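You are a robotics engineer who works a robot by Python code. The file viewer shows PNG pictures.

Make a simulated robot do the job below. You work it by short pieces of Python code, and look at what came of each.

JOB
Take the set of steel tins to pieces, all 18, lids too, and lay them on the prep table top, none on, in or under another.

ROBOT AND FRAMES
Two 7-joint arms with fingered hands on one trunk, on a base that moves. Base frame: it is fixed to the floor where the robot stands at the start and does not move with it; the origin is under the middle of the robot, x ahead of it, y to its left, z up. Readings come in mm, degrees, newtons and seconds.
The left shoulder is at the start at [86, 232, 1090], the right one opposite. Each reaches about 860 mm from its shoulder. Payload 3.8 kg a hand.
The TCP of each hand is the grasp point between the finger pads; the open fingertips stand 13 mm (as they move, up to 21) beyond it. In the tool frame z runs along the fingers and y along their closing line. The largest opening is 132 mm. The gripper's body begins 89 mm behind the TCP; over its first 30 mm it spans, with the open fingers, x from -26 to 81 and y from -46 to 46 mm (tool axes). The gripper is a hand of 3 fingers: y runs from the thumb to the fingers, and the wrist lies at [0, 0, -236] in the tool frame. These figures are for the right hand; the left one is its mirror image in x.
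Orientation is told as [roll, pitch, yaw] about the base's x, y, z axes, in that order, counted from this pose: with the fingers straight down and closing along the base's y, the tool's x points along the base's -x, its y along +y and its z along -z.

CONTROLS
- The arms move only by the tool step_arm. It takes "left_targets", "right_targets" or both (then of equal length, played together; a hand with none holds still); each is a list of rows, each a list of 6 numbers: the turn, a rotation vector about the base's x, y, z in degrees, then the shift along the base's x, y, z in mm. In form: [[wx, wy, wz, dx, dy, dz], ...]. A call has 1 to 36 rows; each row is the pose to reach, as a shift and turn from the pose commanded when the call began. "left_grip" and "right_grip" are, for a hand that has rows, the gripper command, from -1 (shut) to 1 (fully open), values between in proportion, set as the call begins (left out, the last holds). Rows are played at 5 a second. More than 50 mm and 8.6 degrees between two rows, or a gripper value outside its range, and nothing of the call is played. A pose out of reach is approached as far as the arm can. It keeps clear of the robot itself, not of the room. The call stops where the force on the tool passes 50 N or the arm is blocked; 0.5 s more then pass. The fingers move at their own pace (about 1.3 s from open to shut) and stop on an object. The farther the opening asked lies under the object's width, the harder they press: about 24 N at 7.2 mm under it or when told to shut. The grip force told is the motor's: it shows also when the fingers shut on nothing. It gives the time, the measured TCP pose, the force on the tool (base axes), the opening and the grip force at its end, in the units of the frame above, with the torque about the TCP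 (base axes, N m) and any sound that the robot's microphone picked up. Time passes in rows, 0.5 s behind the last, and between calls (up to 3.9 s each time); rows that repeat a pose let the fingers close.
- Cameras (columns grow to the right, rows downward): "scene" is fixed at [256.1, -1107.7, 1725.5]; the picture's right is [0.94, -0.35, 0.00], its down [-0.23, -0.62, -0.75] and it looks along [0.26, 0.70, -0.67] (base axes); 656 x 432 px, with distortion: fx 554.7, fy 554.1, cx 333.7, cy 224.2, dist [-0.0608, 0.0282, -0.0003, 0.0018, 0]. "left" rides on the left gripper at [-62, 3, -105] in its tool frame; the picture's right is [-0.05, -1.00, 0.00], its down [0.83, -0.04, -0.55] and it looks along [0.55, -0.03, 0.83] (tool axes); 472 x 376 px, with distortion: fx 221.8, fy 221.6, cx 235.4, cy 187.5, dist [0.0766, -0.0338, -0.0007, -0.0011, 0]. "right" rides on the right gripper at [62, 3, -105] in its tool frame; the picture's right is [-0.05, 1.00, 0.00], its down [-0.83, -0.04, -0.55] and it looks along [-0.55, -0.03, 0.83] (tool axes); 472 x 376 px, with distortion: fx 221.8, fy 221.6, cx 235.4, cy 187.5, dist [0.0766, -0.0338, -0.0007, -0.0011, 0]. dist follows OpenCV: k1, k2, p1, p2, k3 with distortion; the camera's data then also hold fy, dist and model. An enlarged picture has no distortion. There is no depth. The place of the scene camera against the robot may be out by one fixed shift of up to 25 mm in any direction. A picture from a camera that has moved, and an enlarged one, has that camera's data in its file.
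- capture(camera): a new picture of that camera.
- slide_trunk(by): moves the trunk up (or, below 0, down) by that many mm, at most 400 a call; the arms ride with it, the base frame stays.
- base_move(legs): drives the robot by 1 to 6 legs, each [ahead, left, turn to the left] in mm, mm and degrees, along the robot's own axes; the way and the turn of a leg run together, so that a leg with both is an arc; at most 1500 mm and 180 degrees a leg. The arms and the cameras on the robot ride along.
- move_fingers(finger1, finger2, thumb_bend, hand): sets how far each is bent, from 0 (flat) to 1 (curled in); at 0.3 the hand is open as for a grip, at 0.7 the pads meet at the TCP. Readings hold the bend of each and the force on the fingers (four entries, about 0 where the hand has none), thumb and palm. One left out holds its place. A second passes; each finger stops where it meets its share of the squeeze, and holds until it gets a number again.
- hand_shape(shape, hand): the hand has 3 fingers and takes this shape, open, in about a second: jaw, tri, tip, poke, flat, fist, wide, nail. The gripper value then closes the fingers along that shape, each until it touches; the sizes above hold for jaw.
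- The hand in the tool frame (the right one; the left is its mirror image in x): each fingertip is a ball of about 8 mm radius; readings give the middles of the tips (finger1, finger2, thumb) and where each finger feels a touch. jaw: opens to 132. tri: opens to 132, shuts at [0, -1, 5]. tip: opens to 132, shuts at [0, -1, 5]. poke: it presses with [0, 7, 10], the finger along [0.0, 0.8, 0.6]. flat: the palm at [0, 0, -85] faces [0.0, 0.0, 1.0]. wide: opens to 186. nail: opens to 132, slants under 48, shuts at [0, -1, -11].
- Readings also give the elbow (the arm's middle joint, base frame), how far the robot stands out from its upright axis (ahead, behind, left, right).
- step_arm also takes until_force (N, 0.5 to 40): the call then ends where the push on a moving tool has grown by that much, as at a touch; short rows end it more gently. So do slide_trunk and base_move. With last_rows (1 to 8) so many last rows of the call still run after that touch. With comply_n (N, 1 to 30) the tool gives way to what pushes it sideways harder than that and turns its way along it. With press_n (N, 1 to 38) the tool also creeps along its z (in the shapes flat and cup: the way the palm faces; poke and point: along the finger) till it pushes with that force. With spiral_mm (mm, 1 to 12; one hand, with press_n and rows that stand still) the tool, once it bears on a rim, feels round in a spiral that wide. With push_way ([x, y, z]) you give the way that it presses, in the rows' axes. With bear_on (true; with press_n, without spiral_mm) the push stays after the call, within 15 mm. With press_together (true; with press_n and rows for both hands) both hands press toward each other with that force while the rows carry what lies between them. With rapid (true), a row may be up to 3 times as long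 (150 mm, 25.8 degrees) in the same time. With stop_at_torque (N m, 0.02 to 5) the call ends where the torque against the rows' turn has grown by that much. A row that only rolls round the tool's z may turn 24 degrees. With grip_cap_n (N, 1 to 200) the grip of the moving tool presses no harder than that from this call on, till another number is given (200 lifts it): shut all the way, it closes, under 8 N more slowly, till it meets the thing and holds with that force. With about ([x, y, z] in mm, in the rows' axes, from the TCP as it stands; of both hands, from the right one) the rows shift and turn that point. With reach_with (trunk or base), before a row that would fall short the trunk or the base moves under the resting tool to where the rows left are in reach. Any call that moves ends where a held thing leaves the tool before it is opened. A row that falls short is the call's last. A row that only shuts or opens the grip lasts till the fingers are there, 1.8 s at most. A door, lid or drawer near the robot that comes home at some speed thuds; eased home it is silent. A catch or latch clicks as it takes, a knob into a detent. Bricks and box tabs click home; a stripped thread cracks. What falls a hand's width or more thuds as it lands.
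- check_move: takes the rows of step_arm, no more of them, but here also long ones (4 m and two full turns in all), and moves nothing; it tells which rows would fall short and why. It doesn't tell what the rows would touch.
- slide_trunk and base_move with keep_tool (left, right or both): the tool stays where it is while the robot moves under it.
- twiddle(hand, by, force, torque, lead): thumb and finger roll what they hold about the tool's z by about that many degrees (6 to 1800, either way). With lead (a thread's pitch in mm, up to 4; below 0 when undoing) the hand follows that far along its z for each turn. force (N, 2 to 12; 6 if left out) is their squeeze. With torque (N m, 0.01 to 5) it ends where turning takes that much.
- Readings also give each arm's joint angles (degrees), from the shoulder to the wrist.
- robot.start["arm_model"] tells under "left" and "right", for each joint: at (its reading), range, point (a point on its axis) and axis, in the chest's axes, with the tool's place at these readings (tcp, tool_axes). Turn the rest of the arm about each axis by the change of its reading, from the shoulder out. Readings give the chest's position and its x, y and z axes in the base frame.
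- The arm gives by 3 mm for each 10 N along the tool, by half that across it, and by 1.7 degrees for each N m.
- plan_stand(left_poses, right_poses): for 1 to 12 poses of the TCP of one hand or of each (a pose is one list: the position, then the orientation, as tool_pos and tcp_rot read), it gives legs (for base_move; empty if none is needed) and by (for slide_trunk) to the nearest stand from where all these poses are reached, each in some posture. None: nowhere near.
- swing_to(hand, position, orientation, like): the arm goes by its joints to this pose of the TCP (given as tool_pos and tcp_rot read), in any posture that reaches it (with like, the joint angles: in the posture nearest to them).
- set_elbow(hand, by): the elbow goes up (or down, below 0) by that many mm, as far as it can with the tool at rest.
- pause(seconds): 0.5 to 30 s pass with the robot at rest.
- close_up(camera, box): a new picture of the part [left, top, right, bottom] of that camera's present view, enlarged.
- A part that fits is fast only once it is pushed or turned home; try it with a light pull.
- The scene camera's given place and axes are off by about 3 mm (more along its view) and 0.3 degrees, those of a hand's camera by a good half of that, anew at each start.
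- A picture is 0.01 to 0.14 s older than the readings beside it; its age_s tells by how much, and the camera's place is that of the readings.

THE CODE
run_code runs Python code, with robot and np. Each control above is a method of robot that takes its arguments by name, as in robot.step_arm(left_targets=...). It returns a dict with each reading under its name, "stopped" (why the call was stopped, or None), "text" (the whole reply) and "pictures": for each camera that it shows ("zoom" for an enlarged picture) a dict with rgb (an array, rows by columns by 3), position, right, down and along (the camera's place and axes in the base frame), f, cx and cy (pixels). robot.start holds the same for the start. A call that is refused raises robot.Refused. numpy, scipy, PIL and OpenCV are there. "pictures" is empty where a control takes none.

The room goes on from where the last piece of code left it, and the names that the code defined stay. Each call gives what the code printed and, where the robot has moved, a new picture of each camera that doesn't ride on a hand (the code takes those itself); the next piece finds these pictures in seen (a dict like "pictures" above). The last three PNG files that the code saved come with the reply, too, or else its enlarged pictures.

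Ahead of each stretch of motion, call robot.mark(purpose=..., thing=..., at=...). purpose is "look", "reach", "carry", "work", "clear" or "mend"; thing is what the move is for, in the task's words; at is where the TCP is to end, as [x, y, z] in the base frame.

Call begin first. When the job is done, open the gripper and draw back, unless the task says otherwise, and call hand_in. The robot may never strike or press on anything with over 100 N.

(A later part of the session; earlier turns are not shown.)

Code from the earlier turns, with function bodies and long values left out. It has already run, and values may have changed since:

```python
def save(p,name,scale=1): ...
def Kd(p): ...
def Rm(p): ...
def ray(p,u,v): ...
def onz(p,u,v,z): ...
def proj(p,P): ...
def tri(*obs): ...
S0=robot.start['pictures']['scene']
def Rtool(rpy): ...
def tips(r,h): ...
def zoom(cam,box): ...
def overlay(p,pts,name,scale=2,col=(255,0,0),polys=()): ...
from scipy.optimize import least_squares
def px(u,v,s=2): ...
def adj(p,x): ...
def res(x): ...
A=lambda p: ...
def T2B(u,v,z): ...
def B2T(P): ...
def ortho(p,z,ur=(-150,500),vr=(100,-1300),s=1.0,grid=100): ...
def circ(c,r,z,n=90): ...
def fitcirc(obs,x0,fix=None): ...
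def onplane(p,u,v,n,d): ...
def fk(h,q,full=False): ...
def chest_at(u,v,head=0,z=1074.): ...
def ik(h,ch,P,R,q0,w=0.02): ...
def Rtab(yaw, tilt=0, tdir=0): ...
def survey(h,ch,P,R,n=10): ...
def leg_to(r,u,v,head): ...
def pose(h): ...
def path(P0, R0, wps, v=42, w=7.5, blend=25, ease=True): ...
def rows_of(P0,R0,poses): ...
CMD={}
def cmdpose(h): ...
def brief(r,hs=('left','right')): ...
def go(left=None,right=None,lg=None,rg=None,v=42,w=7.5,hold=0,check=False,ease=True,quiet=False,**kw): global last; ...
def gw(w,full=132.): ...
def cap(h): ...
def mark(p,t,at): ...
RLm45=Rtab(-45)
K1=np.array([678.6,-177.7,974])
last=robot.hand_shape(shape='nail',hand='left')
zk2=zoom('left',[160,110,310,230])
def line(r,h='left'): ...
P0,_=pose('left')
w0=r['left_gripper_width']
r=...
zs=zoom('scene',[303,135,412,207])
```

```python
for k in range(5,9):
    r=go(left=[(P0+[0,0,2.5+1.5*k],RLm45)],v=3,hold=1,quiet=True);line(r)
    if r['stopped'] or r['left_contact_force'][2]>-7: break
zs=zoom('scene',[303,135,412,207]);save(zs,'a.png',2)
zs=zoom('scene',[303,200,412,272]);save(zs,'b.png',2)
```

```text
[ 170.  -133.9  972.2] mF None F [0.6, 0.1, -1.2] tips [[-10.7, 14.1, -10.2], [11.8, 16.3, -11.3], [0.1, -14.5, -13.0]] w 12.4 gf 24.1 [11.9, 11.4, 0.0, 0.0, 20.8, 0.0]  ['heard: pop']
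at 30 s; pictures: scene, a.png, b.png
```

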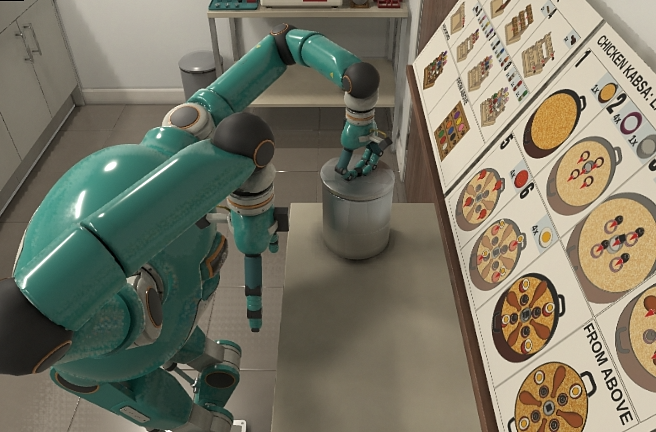

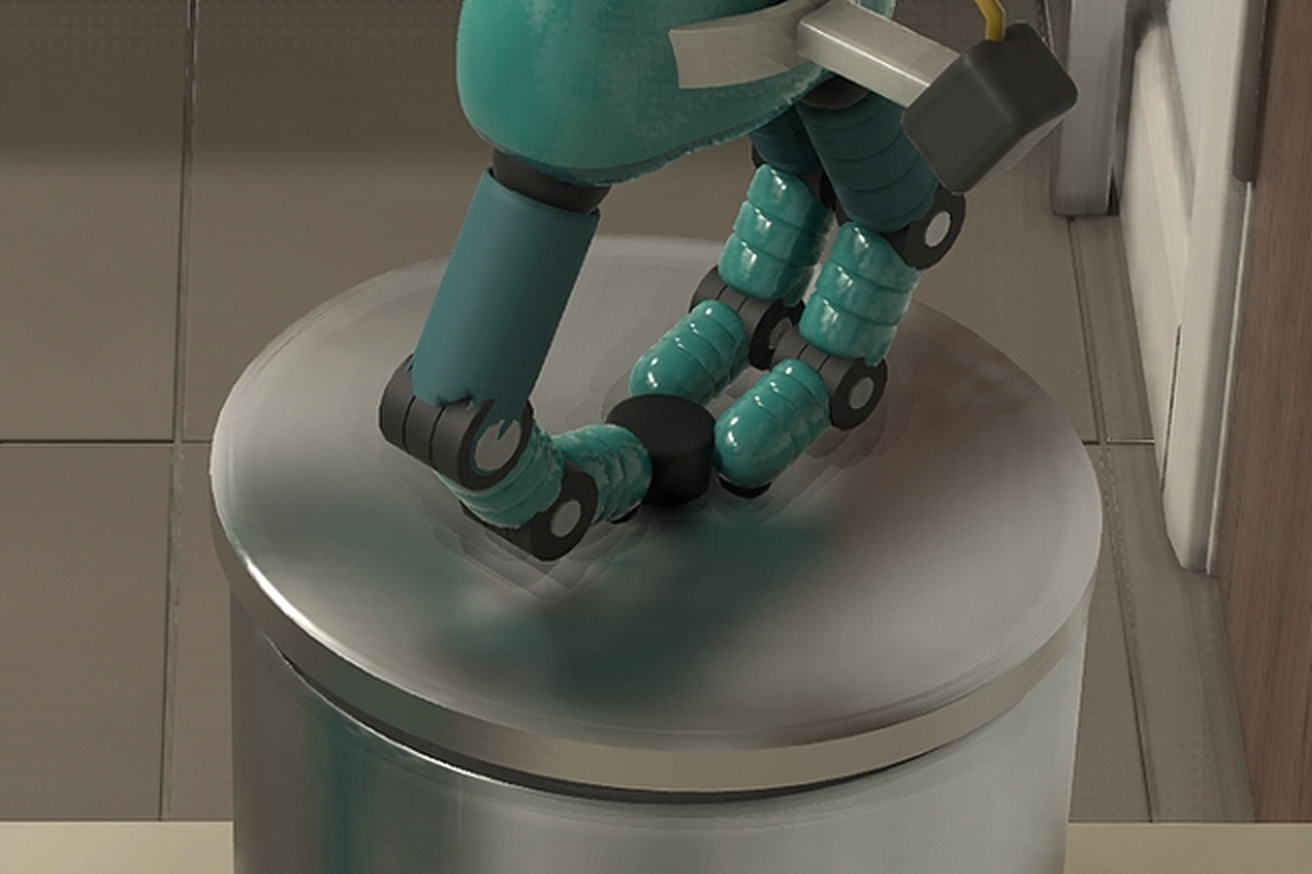

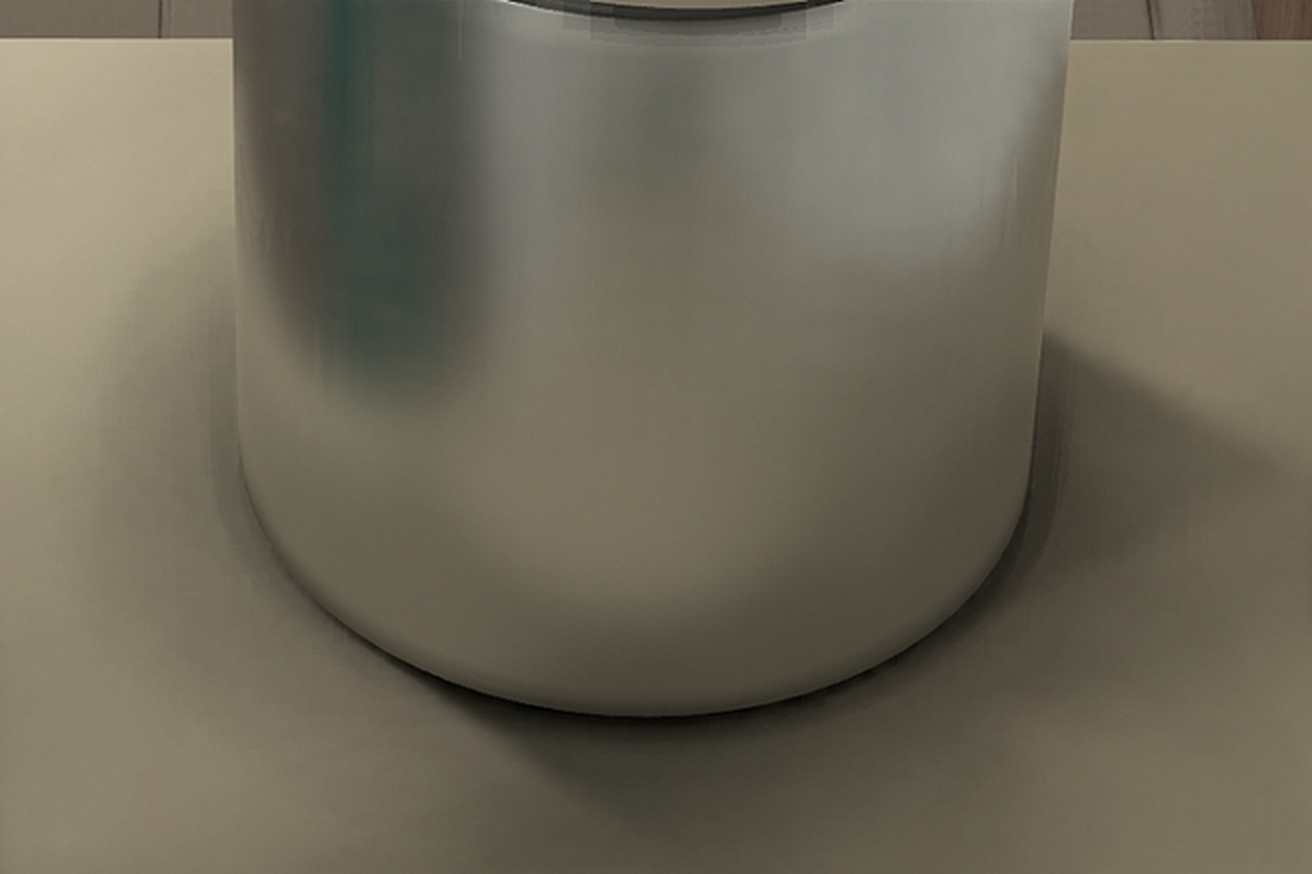

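```python
CMD.clear()
def cmdpose(h):
    return CMD[h] if h in CMD else pose(h)
DL1=T2B(372,-98,788)
mark('carry','lid of tin 1',DL1)
wp=[(T2B(170,-140,992),RLm45),(T2B(175,-300,990),RLm45),(T2B(185,-330,940),RLm45),(T2B(215,-330,840),RLm45),(T2B(255,-325,815),RLm45)]
go(left=wp+[(T2B(372,-300,810),RLm45),(T2B(372,-98,805),RLm45)],check=True)
r=go(left=wp,v=38)
zs=zoom('scene',[303,140,412,212]);save(zs,'a.png',2)
L4=cap('left');save(L4,'l.png',2)
```

```text
18 rows every row is in reach
left fingertips at the last pose, as now bent (base frame): [[897.0, -220.0, 815.0], [889.0, -198.0, 816.0], [867.0, -221.0, 818.0]]
left T [ 254.6 -325.6  813.2] rot [0.0, -0.1, -65.3] F [0.1, 0.3, -1.4] M [-0.01, 0.02, 0.02] w 12.4 gf 23.7 ff [13.2, 11.4, 0.0, 0.0, 20.7, 0.1] 
    elbow [ 124.1  -59.8 1096.1] q [115.0, 44.2, -84.3, 89.4, -85.9, 80.7, -64.8]
  t 33.0 stopped None ["left joints allow a turn about the tool's z of: [100.0, -240.0]"]
at 33 s; pictures: scene, a.png, l.png
```

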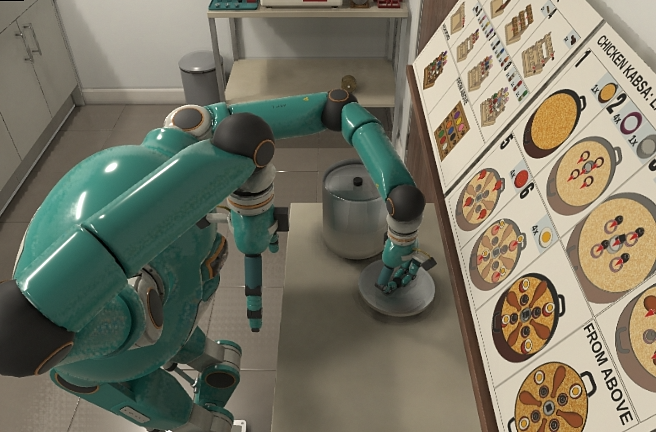

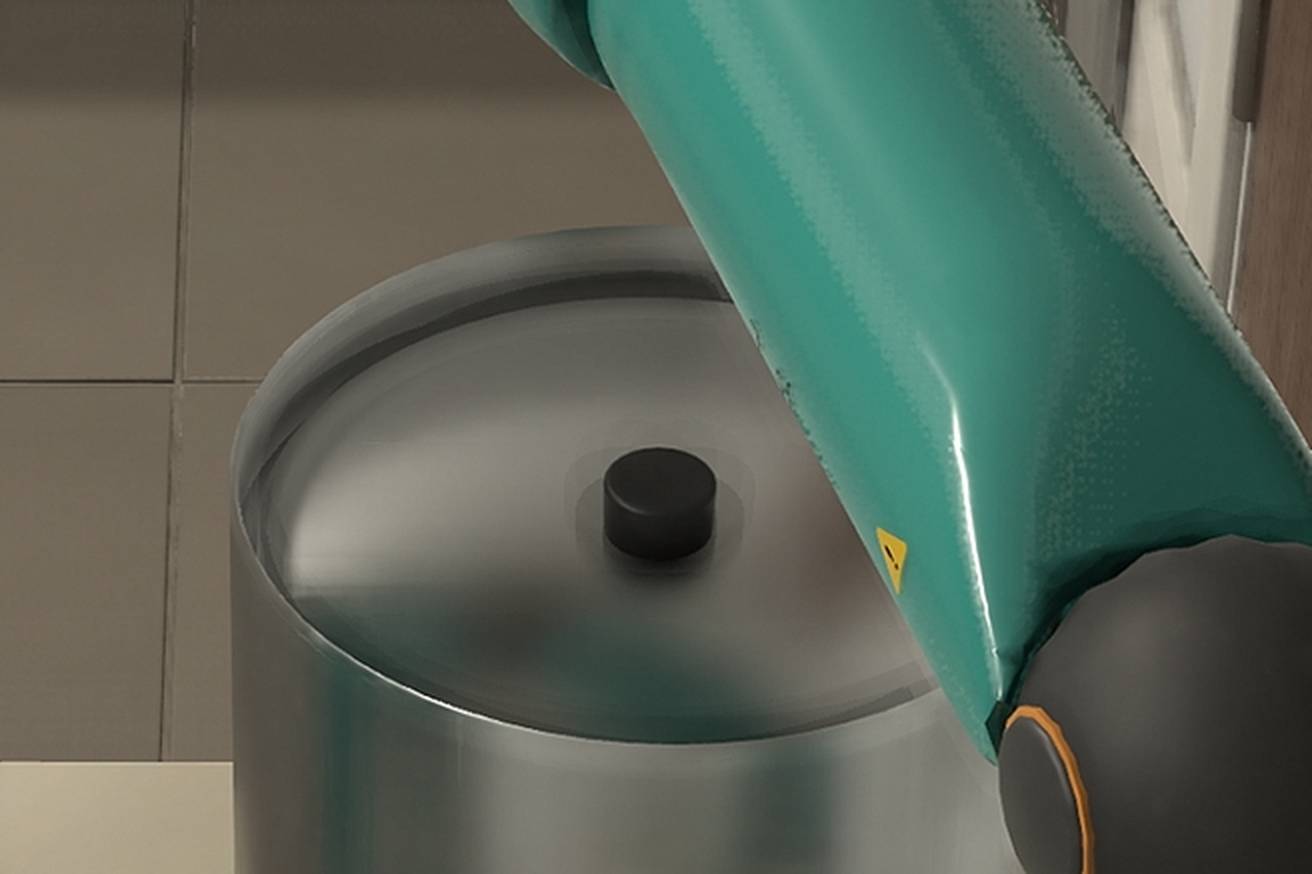

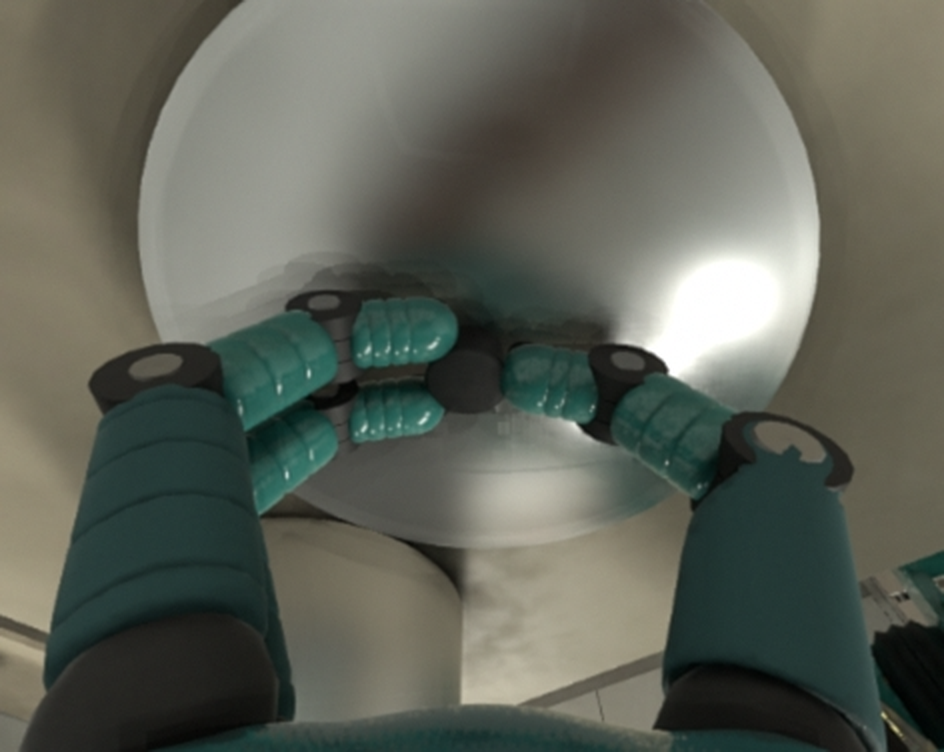

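```python
zs2=A(zs)
print('knob2',[B2T(onz(zs2,*px(660,481),z)) for z in(950,954,956,958,960)])
print('lid2',fitcirc([(zs2,*px(*q)) for q in[(283,560),(330,420),(450,335),(600,300),(700,297),(300,480)]],[679,-177,75,0],fix=943))
print('rim1',fitcirc([(zs2,*px(*q)) for q in[(231,470),(330,310),(500,243),(640,227),(660,742),(450,705),(300,615),(880,715)]],[679,-177,82,0],fix=959))
r=go(left=[(T2B(335,-300,808),RLm45),(T2B(366,-245,805),RLm45)],v=32,quiet=True)
brief(r,['left'])
if r['stopped'] is None and r['left_elbow'][2]<1130:
    r=go(left=[(T2B(370,-100,800),RLm45)],v=32)
    L5=cap('left');save(L5,'l.png',2)
```

```text
knob2 [array([ 170.2, -120.8,  950. ]), array([ 169.9, -126.1,  954. ]), array([ 169.7, -128.8,  956. ]), array([ 169.6, -131.4,  958. ]), array([ 169.5, -134.1,  960. ])]
lid2 (array([ 685.1, -174.7,   77.1,  943. ]), np.float64(1.1750216310165342))
rim1 (array([ 678.9, -175.3,   81.1,  959. ]), np.float64(0.7905351159049161))
left T [ 366.1 -245.4  805.8] rot [0.0, -0.2, -65.3] F [-0.3, -0.2, -1.9] M [0.01, 0.03, 0.02] w 8.7 gf 23.9 ff [13.3, 14.8, 0.0, 0.0, 18.1, 0.0] 
    elbow [ 129.1  -63.6 1077.1] q [112.2, 42.1, -83.1, 60.7, -84.5, 82.2, -92.0]
  t 34.6 stopped None ["left joints allow a turn about the tool's z of: [80.0, -260.0]"]
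left T [ 370.5 -100.3  800.1] rot [0.0, -0.2, -65.3] F [0.2, 0.5, -0.8] M [0.01, 0.0, 0.01] w 8.5 gf 23.9 ff [16.2, 17.0, 0.0, 0.0, 18.4, 0.0] 
    elbow [ 100.7   15.5 1081.1] q [107.2, 57.1, -83.0, 62.7, -83.1, 80.3, -105.8]
  t 36.2 stopped None ["left joints allow a turn about the tool's z of: [60.0, -280.0]"]
at 36 s; pictures: scene, l.png
```

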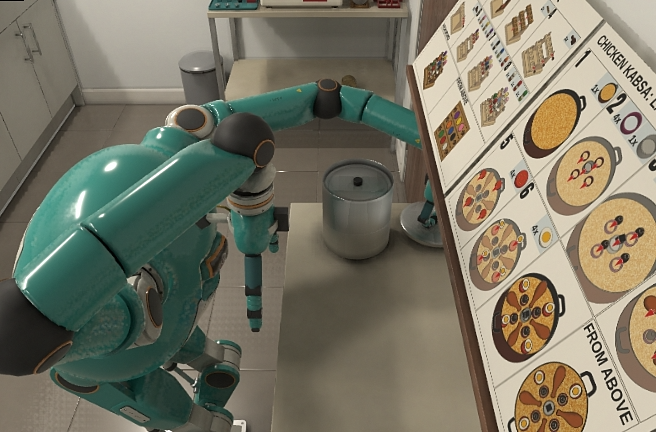

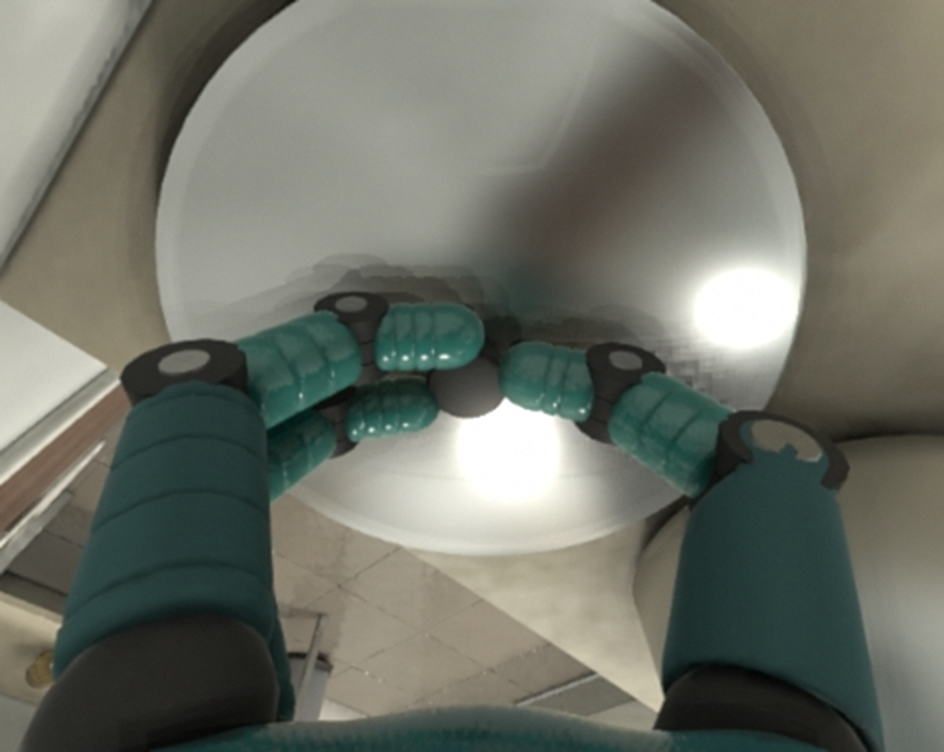

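```python
r=go(left=[(T2B(370,-100,783),RLm45)],v=6,until_force=2.5,quiet=True);line(r)
L5=cap('left');save(L5,'l.png',2)
mark('clear','lid of tin 1',T2B(370,-100,820))
P,_=pose('left')
r=go(left=[(P+[0,0,0.5],RLm45)],lg=gw(36),hold=1,quiet=True);line(r)
r=go(left=[(T2B(370,-102,812),RLm45)],quiet=True);line(r)
L6=cap('left');save(L6,'a.png',2)
zs=zoom('scene',[303,140,412,212]);save(zs,'b.png',2)
```

```text
left T [ 370.2 -100.7  790.2] rot [0.4, -0.3, -65.4] F [-0.4, -0.3, 0.7] M [0.04, -0.1, -0.06] w 8.5 gf 23.5 ff [6.5, 18.7, 0.1, 0.1, 18.6, 0.0] 
    elbow [  99.6   18.4 1078.8] q [106.4, 56.6, -83.2, 62.5, -83.7, 79.3, -105.7]
  t 37.6 stopped stopped in row 4 (left hand): the force on the tool changed by as much as was asked; the commanded pose now lies on the row's line, as far along as the tool got ["left joints allow a turn about the tool's z of: [60.0, -280.0]", "stopped in row 4 (left hand): the force on the tool changed by as much as was asked; the commanded pose now lies on the row's line, as far along as the tool got"]
[ 370.2 -100.7  790.2] mF None F [-0.4, -0.3, 0.7] tips [[-12.1, 6.7, -12.0], [11.7, 17.8, -10.6], [0.1, -13.5, -10.5]] w 8.5 gf 23.5 [6.5, 18.7, 0.1, 0.1, 18.6, 0.0] stopped in row 4 (left hand): the force on the tool changed by as much as was asked; the commanded pose now lies on the row's line, as far along as the tool got []
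[ 370.  -100.3  790.6] mF None F [1.3, -0.7, 0.0] tips [[-12.6, 10.1, -11.4], [11.9, 21.8, -9.7], [-0.2, -17.2, -10.6]] w 15.8 gf 0.0 [0.0, 0.1, 0.0, 0.0, 0.0, 0.0]  []
[ 368.3 -100.7  812.3] mF None F [0.6, 0.5, -0.2] tips [[-12.0, 26.6, -11.1], [12.4, 26.3, -9.9], [-0.2, -28.6, -10.6]] w 34.1 gf 0.1 [0.0, 0.0, 0.1, 0.0, 0.0, 0.0]  []
at 39 s; pictures: scene, l.png, a.png, b.png
```

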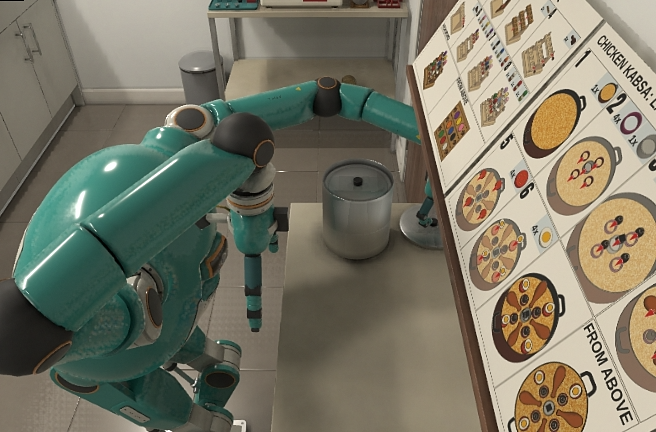

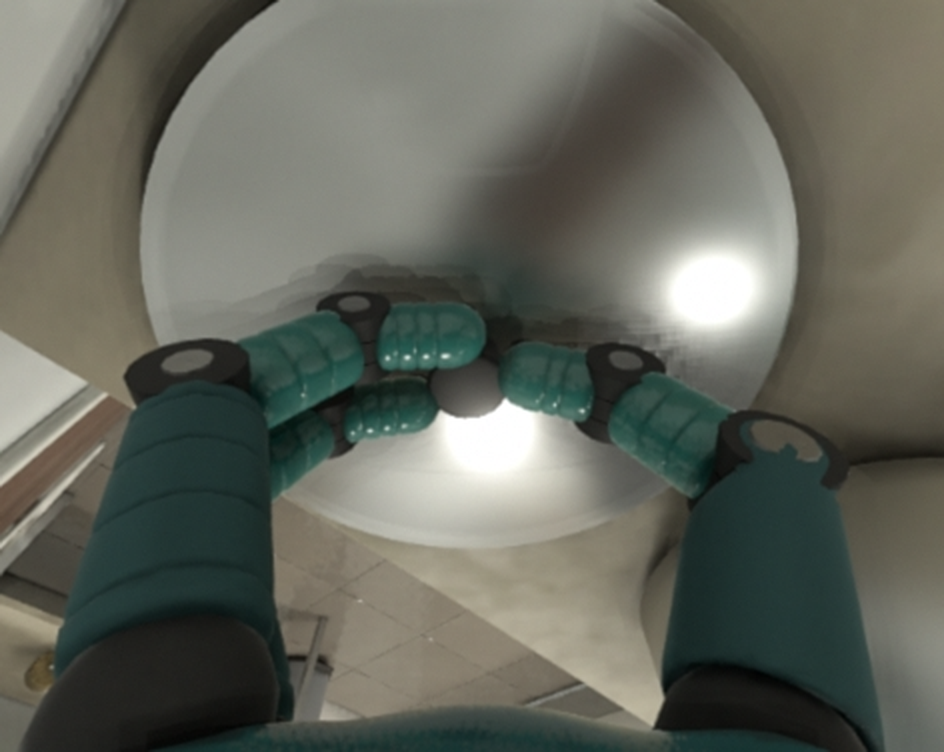

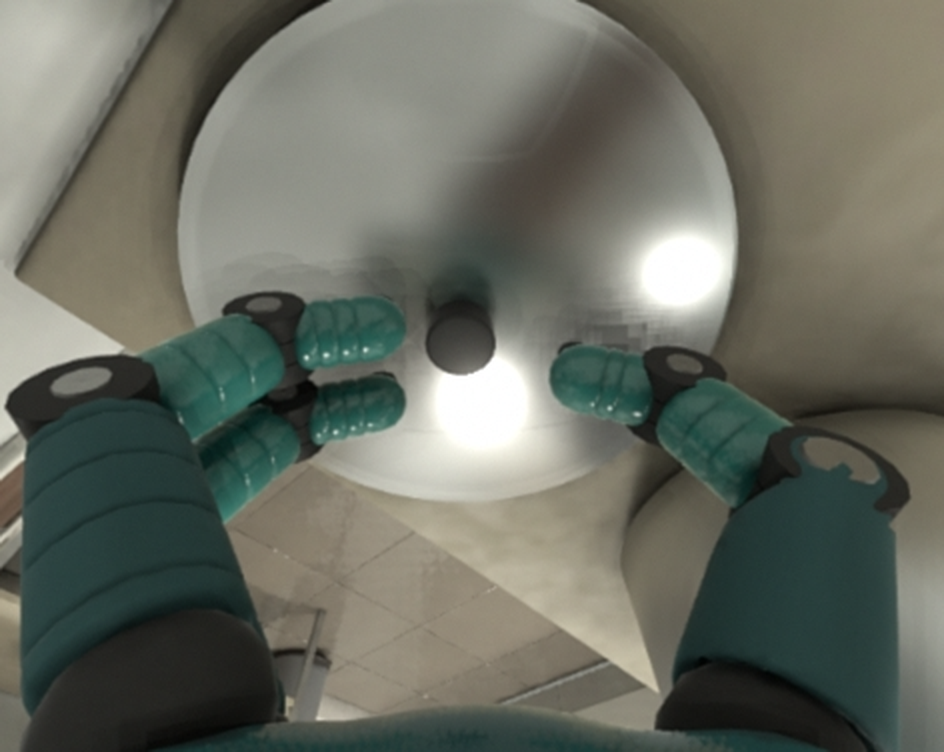

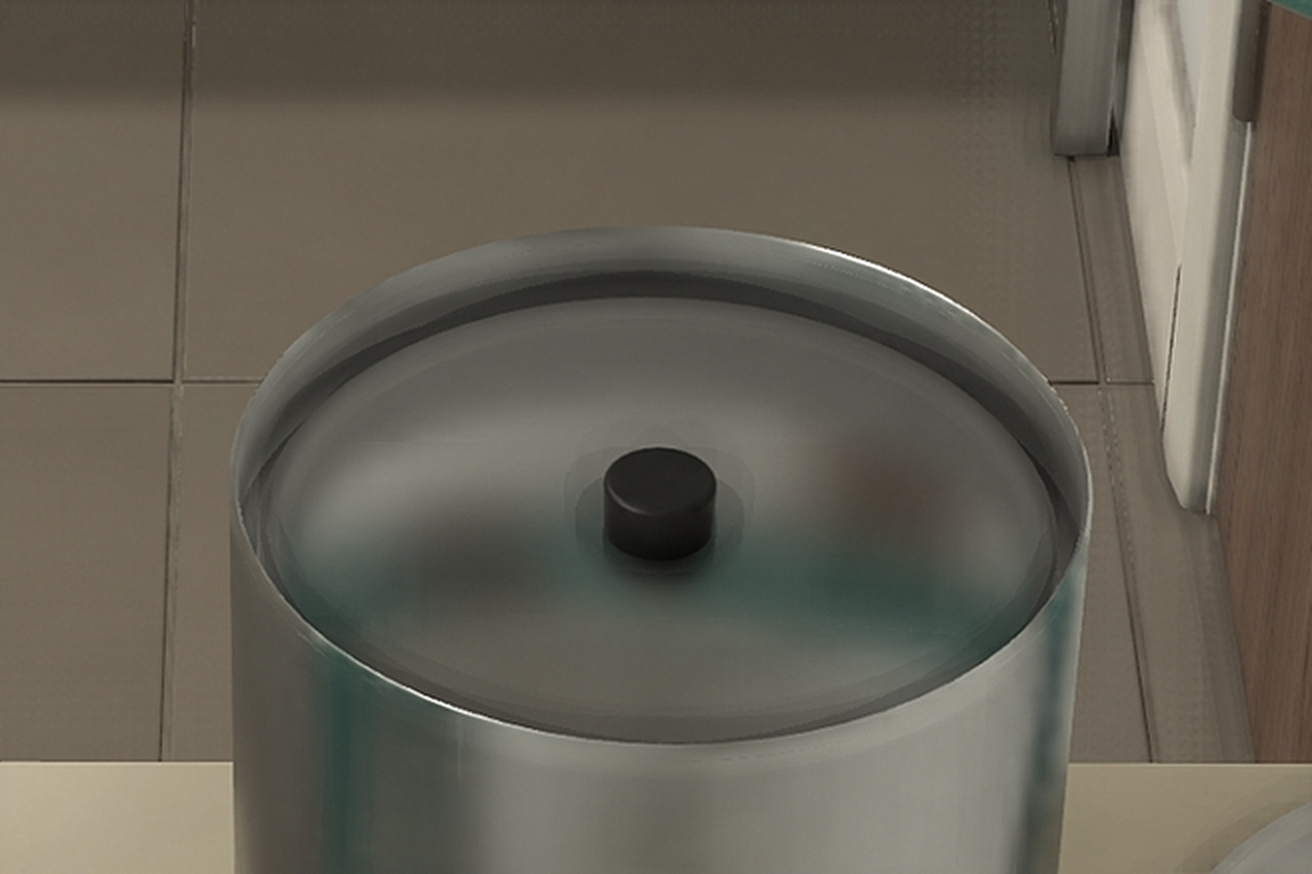

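```python
from scipy.ndimage import map_coordinates,gaussian_filter,gaussian_filter1d
def zoom_at(cam,P,half_mm=30,ref=None):
    p=ref if ref is not None else (A(S0) if cam=='scene' else cap(cam))
    u,v=proj(p,P)[0];d=(np.array(P)-p['position'])@np.array(p['along']);H,W=p['rgb'].shape[:2]
    hh=max(half_mm*p['f']/d,H/12);hw=hh*W/H
    hh=min(hh,H/2);hw=min(hw,W/2)
    u=np.clip(u,hw,W-hw);v=np.clip(v,hh,H-hh)
    z=zoom(cam,[round(u-hw),round(v-hh),round(u+hw),round(v+hh)])
    return A(z) if cam=='scene' else z
def knob_edges(p,G,r=10.7,span=5):
    g=gaussian_filter(p['rgb'].astype(float).mean(2),1.0);out=[]
    c=np.array(p['position'])-G;c2=c[:2]/np.linalg.norm(c[:2])
    rr=np.arange(r-span,r+span,0.05)
    for a in np.radians(np.arange(0,360,8)):
        n=np.array([np.cos(a),np.sin(a),0])
        if n[:2]@c2>0.02: continue
        q=proj(p,G+rr[:,None]*n);pr=map_coordinates(g,[q[:,1],q[:,0]],order=1,mode='nearest')
        d=gaussian_filter1d(np.log(pr+10),3,order=1);i=np.argmax(d)
        if 3<i<len(rr)-4: out.append((p,*q[i]))
    return out
def knob_fit(pics,G,fixz=False,r0=10.7,show=True):
    G=np.array(G,float)
    for it,span in enumerate((6,3,1.5)):
        obs=sum([knob_edges(p,G,r0,span) for p in pics],[]);rays=[ray(*o) for o in obs]
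        O=np.array([o for o,w in rays]);Wd=np.array([w for o,w in rays]);z0=G[2]
        def f(x):
            X=O+Wd*((x[2]-O[:,2])/Wd[:,2])[:,None]
            return np.r_[np.linalg.norm(X[:,:2]-x[:2],axis=1)-x[3],(x[3]-r0)*2,(x[2]-z0)*(50 if fixz else .05)]
        s=least_squares(f,np.r_[G,r0],loss='cauchy',f_scale=.3);G=s.x[:3]
    print('knob T',B2T(G),'r',round(s.x[3],2),'med res',round(float(np.median(np.abs(s.fun))),2))
    if show:
        for i,p in enumerate(pics): overlay(p,[G],f'k{i}.png',scale=1,polys=[circ(G,s.x[3],G[2])])
    return G
sc2=A(zs)
K2=knob_fit([sc2],T2B(170,-132,958.5),fixz=True)
print('lid2',fitcirc([(sc2,*px(*q)) for q in[(259,520),(330,418),(450,335),(650,297),(850,335),(980,415),(1058,530)]],[679,-177,75,0],fix=945))
mark('reach','lid of tin 2',K2+[0,0,-15])
r=go(left=[(T2B(362,-255,818),RLm45),(T2B(255,-318,845),RLm45),(T2B(190,-300,950),RLm45),(T2B(175,-240,985),RLm45),(np.r_[K2[:2],980],RLm45),(np.r_[K2[:2],965],RLm45)],lg=gw(30),v=45)
zh=zoom_at('left',K2);K2=knob_fit([zh,sc2],K2)
L7=cap('left');save(L7,'l.png',2)
```

```text
knob T [ 169.5 -132.2  958.5] r 10.4 med res 0.08
lid2 (array([ 679.1, -176. ,   75.4,  945. ]), np.float64(2.3115977434990924))
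left T [ 168.7 -129.3  964.8] rot [-0.3, 0.2, -65.4] F [-0.6, 0.9, -0.5] M [-0.02, 0.0, -0.02] w 29.5 gf 0.0 ff [0.0, 0.1, 0.0, 0.0, 0.0, 0.0] 
    elbow [  -1.3  113.4 1169.1] q [119.2, 83.9, -72.6, 116.0, -71.0, 94.4, -74.4]
  t 42.5 stopped None ["left joints allow a turn about the tool's z of: [100.0, -250.0]"]
knob T [ 169.8 -130.6  957.4] r 10.31 med res 0.12
at 42 s; pictures: scene, k0.png, k1.png, l.png
```

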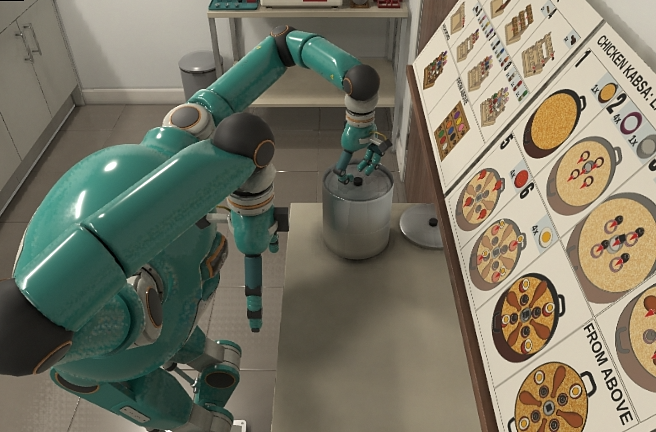

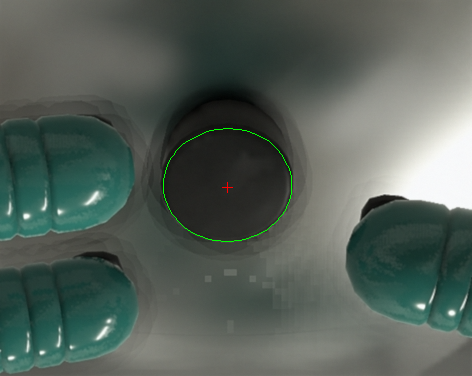

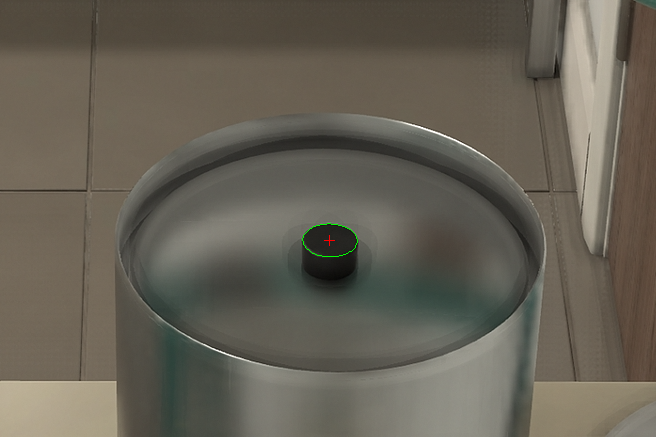

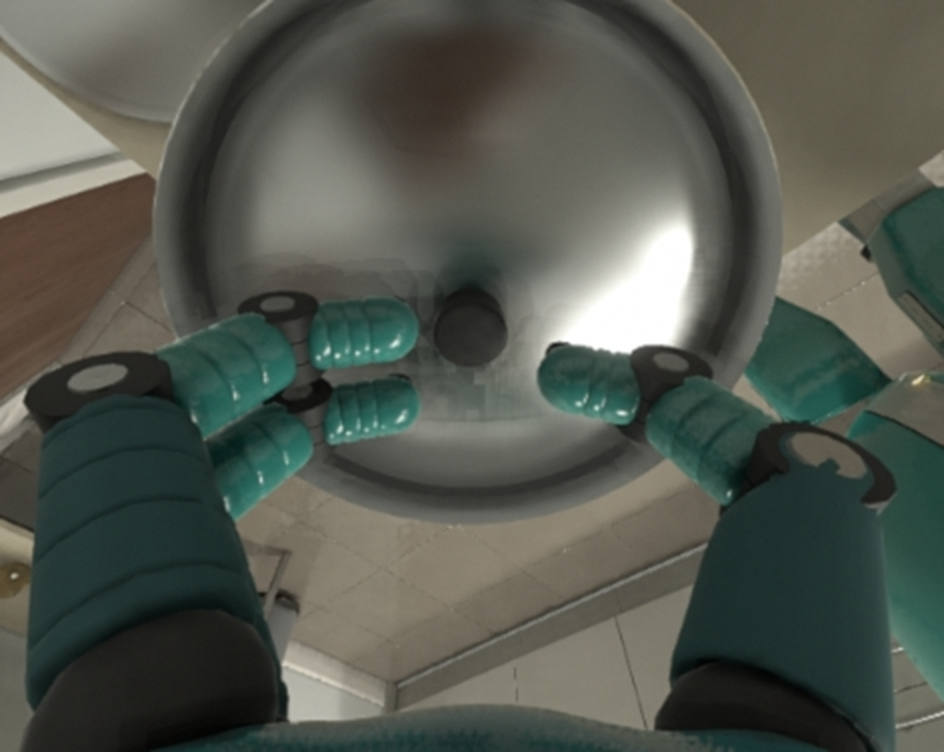

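```python
def grip_knob(h,K,R,wd=7.0,dz=-15.5,press=6):
    k={'left':'lg','right':'rg'}[h]
    r=go(**{h:[(np.r_[K[:2],K[2]+dz+6],R),(np.r_[K[:2],K[2]+dz],R)]},v=12,quiet=True);line(r,h)
    r=go(**{h:[],k:gw(wd)},hold=6,press_n=press,quiet=True);line(r,h)
    P,_=pose(h);CMD[h]=(np.r_[K[:2],P[2]-0.4*r[h+'_contact_force'][2]],R)
    return r
r=grip_knob('left',K2,RLm45)
mark('work','lid of tin 2',K2+[0,0,10])
P0=CMD['left'][0].copy()
for dz in(7,9.5,12,14.5,17):
    r=go(left=[(P0+[0,0,dz],RLm45)],v=3,quiet=True);line(r)
    if r['stopped'] or 'pop' in r['text'] or r['left_tool_pos'][2]>P0[2]+10: break
zs=zoom('scene',[303,140,412,212]);save(zs,'a.png',2)
L7=cap('left');save(L7,'l.png',2)
```

```text
[ 169.5 -130.1  942.4] mF None F [-0.1, 0.6, 8.0] tips [[-11.6, 23.2, -11.3], [12.0, 22.4, -10.7], [-0.3, -24.0, -12.1]] w 30.2 gf 0.1 [2.2, 2.0, 0.2, 0.0, 3.2, 0.0]  []
[ 168.2 -131.1  942.7] mF [-2.63, -0.69, 5.05] F [-3.4, -1.0, 6.5] tips [[-11.4, 16.0, -12.2], [10.8, 12.9, -13.0], [-0.1, -14.7, -12.4]] w 16.3 gf 24.0 [12.2, 6.9, 0.1, 0.0, 20.6, 0.0]  []
[ 167.1 -130.3  944.6] mF None F [-2.5, -0.9, -7.3] tips [[-12.6, 16.5, -11.1], [12.0, 12.9, -12.6], [-0.1, -14.7, -12.4]] w 13.4 gf 23.7 [11.0, 7.6, 0.0, 0.0, 18.2, 0.0]  []
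[ 169.3 -130.1  948. ] mF None F [-0.7, 0.2, -0.9] tips [[-12.0, 16.4, -10.0], [12.0, 12.9, -12.6], [-0.1, -14.7, -12.4]] w 12.7 gf 18.7 [11.2, 8.8, 0.0, 0.0, 17.6, 0.0]  ['heard: pop']
at 48 s; pictures: scene, a.png, l.png
```

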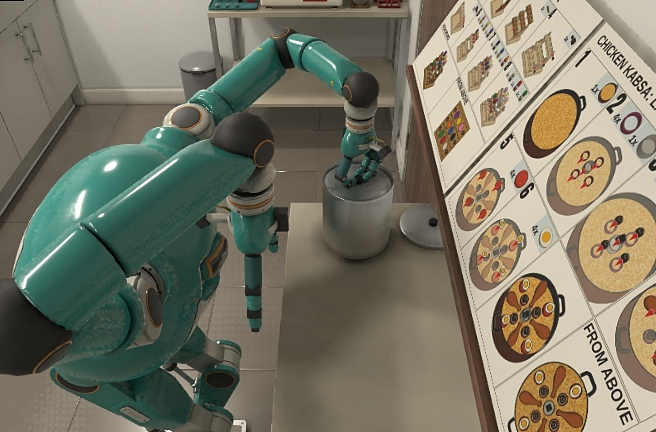

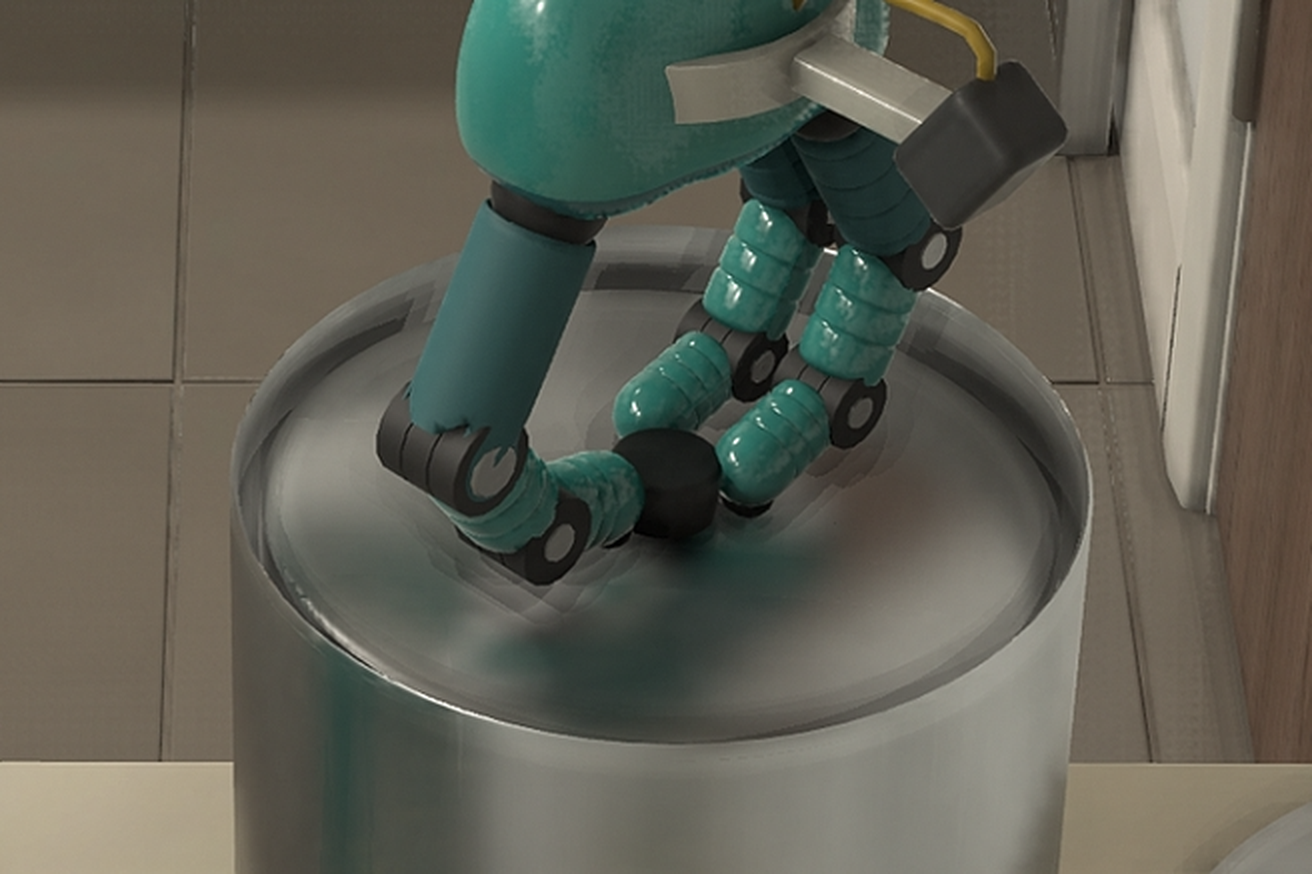

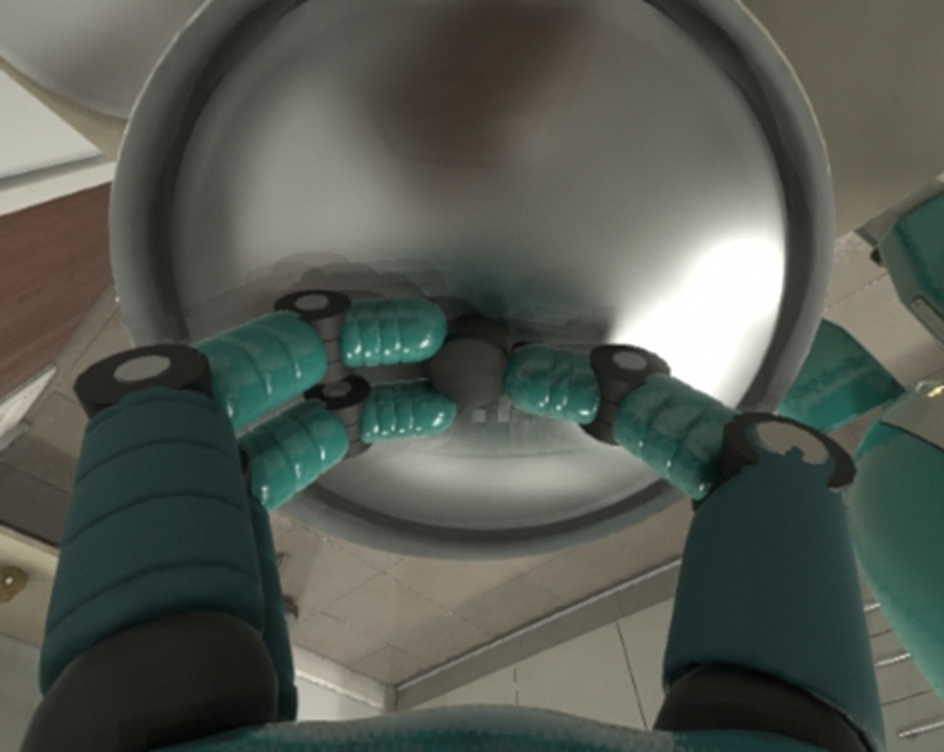

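```python
def set_lid(h,u,v,R,name,zc=788.5,up=22):
    k={'left':'lg','right':'rg'}[h]
    r=go(**{h:[(T2B(u,v,zc-5),R)]},v=6,until_force=2.5,quiet=True) ;line(r,h)
    P,_=pose(h);mark('clear',name,T2B(u,v,P[2]+up))
    r=go(**{h:[(T2B(u,v,P[2]+0.5),R)],k:gw(34)},hold=1,quiet=True);line(r,h)
    return r
mark('carry','lid of tin 2',T2B(378,-276,788))
r=go(left=[(np.r_[K2[:2],982],RLm45),(T2B(178,-295,984),RLm45),(T2B(195,-322,935),RLm45),(T2B(235,-320,840),RLm45),(T2B(320,-295,812),RLm45),(T2B(378,-276,797),RLm45)],v=42)
L8=cap('left');save(L8,'l.png',2)
if r['stopped'] is None and r['left_gripper_width']>6:
    set_lid('left',378,-276,RLm45,'lid of tin 2')
zs=zoom('scene',[303,140,412,212]);save(zs,'a.png',2)
```

```text
left T [ 377.7 -274.3  797. ] rot [-0.5, 0.2, -65.4] F [-0.2, -0.2, -1.1] M [0.01, 0.0, 0.03] w 12.7 gf 20.1 ff [11.5, 8.3, 0.1, 0.0, 18.4, 0.0] 
    elbow [ 134.5 -105.1 1066.6] q [111.5, 33.9, -81.1, 49.4, -85.9, 83.4, -95.3]
  t 51.4 stopped None ["left joints allow a turn about the tool's z of: [70.0, -270.0]"]
left T [ 378.2 -276.5  787. ] rot [-0.3, 0.1, -65.3] F [-0.2, -0.4, 0.5] M [0.02, -0.12, 0.0] w 12.7 gf 19.8 ff [13.3, 9.1, 0.0, 0.0, 19.0, 0.1] 
    elbow [ 132.4 -109.2 1058.3] q [110.8, 33.4, -81.3, 49.0, -86.3, 82.6, -95.4]
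  t 52.8 stopped stopped in row 4 (left hand): the force on the tool changed by as much as was asked; the commanded pose now lies on the row's line, as far along as the tool got ["left joints allow a turn about the tool's z of: [70.0, -270.0]", "stopped in row 4 (left hand): the force on the tool changed by as much as was asked; the commanded pose now lies on the row's line, as far along as the tool got"]
[ 378.2 -276.5  787. ] mF None F [-0.2, -0.4, 0.5] tips [[-12.4, 17.0, -10.5], [12.6, 12.2, -12.5], [0.0, -15.3, -12.2]] w 12.7 gf 19.8 [13.3, 9.1, 0.0, 0.0, 19.0, 0.1] stopped in row 4 (left hand): the force on the tool changed by as much as was asked; the commanded pose now lies on the row's line, as far along as the tool got []
[ 378.6 -275.   788.6] mF None F [0.0, -0.4, 0.7] tips [[-12.5, 20.3, -11.4], [11.8, 18.1, -11.6], [-0.2, -20.3, -11.0]] w 21.6 gf 0.0 [0.1, 0.0, 0.0, 0.1, 0.3, 0.0]  []
at 54 s; pictures: scene, l.png, a.png
```

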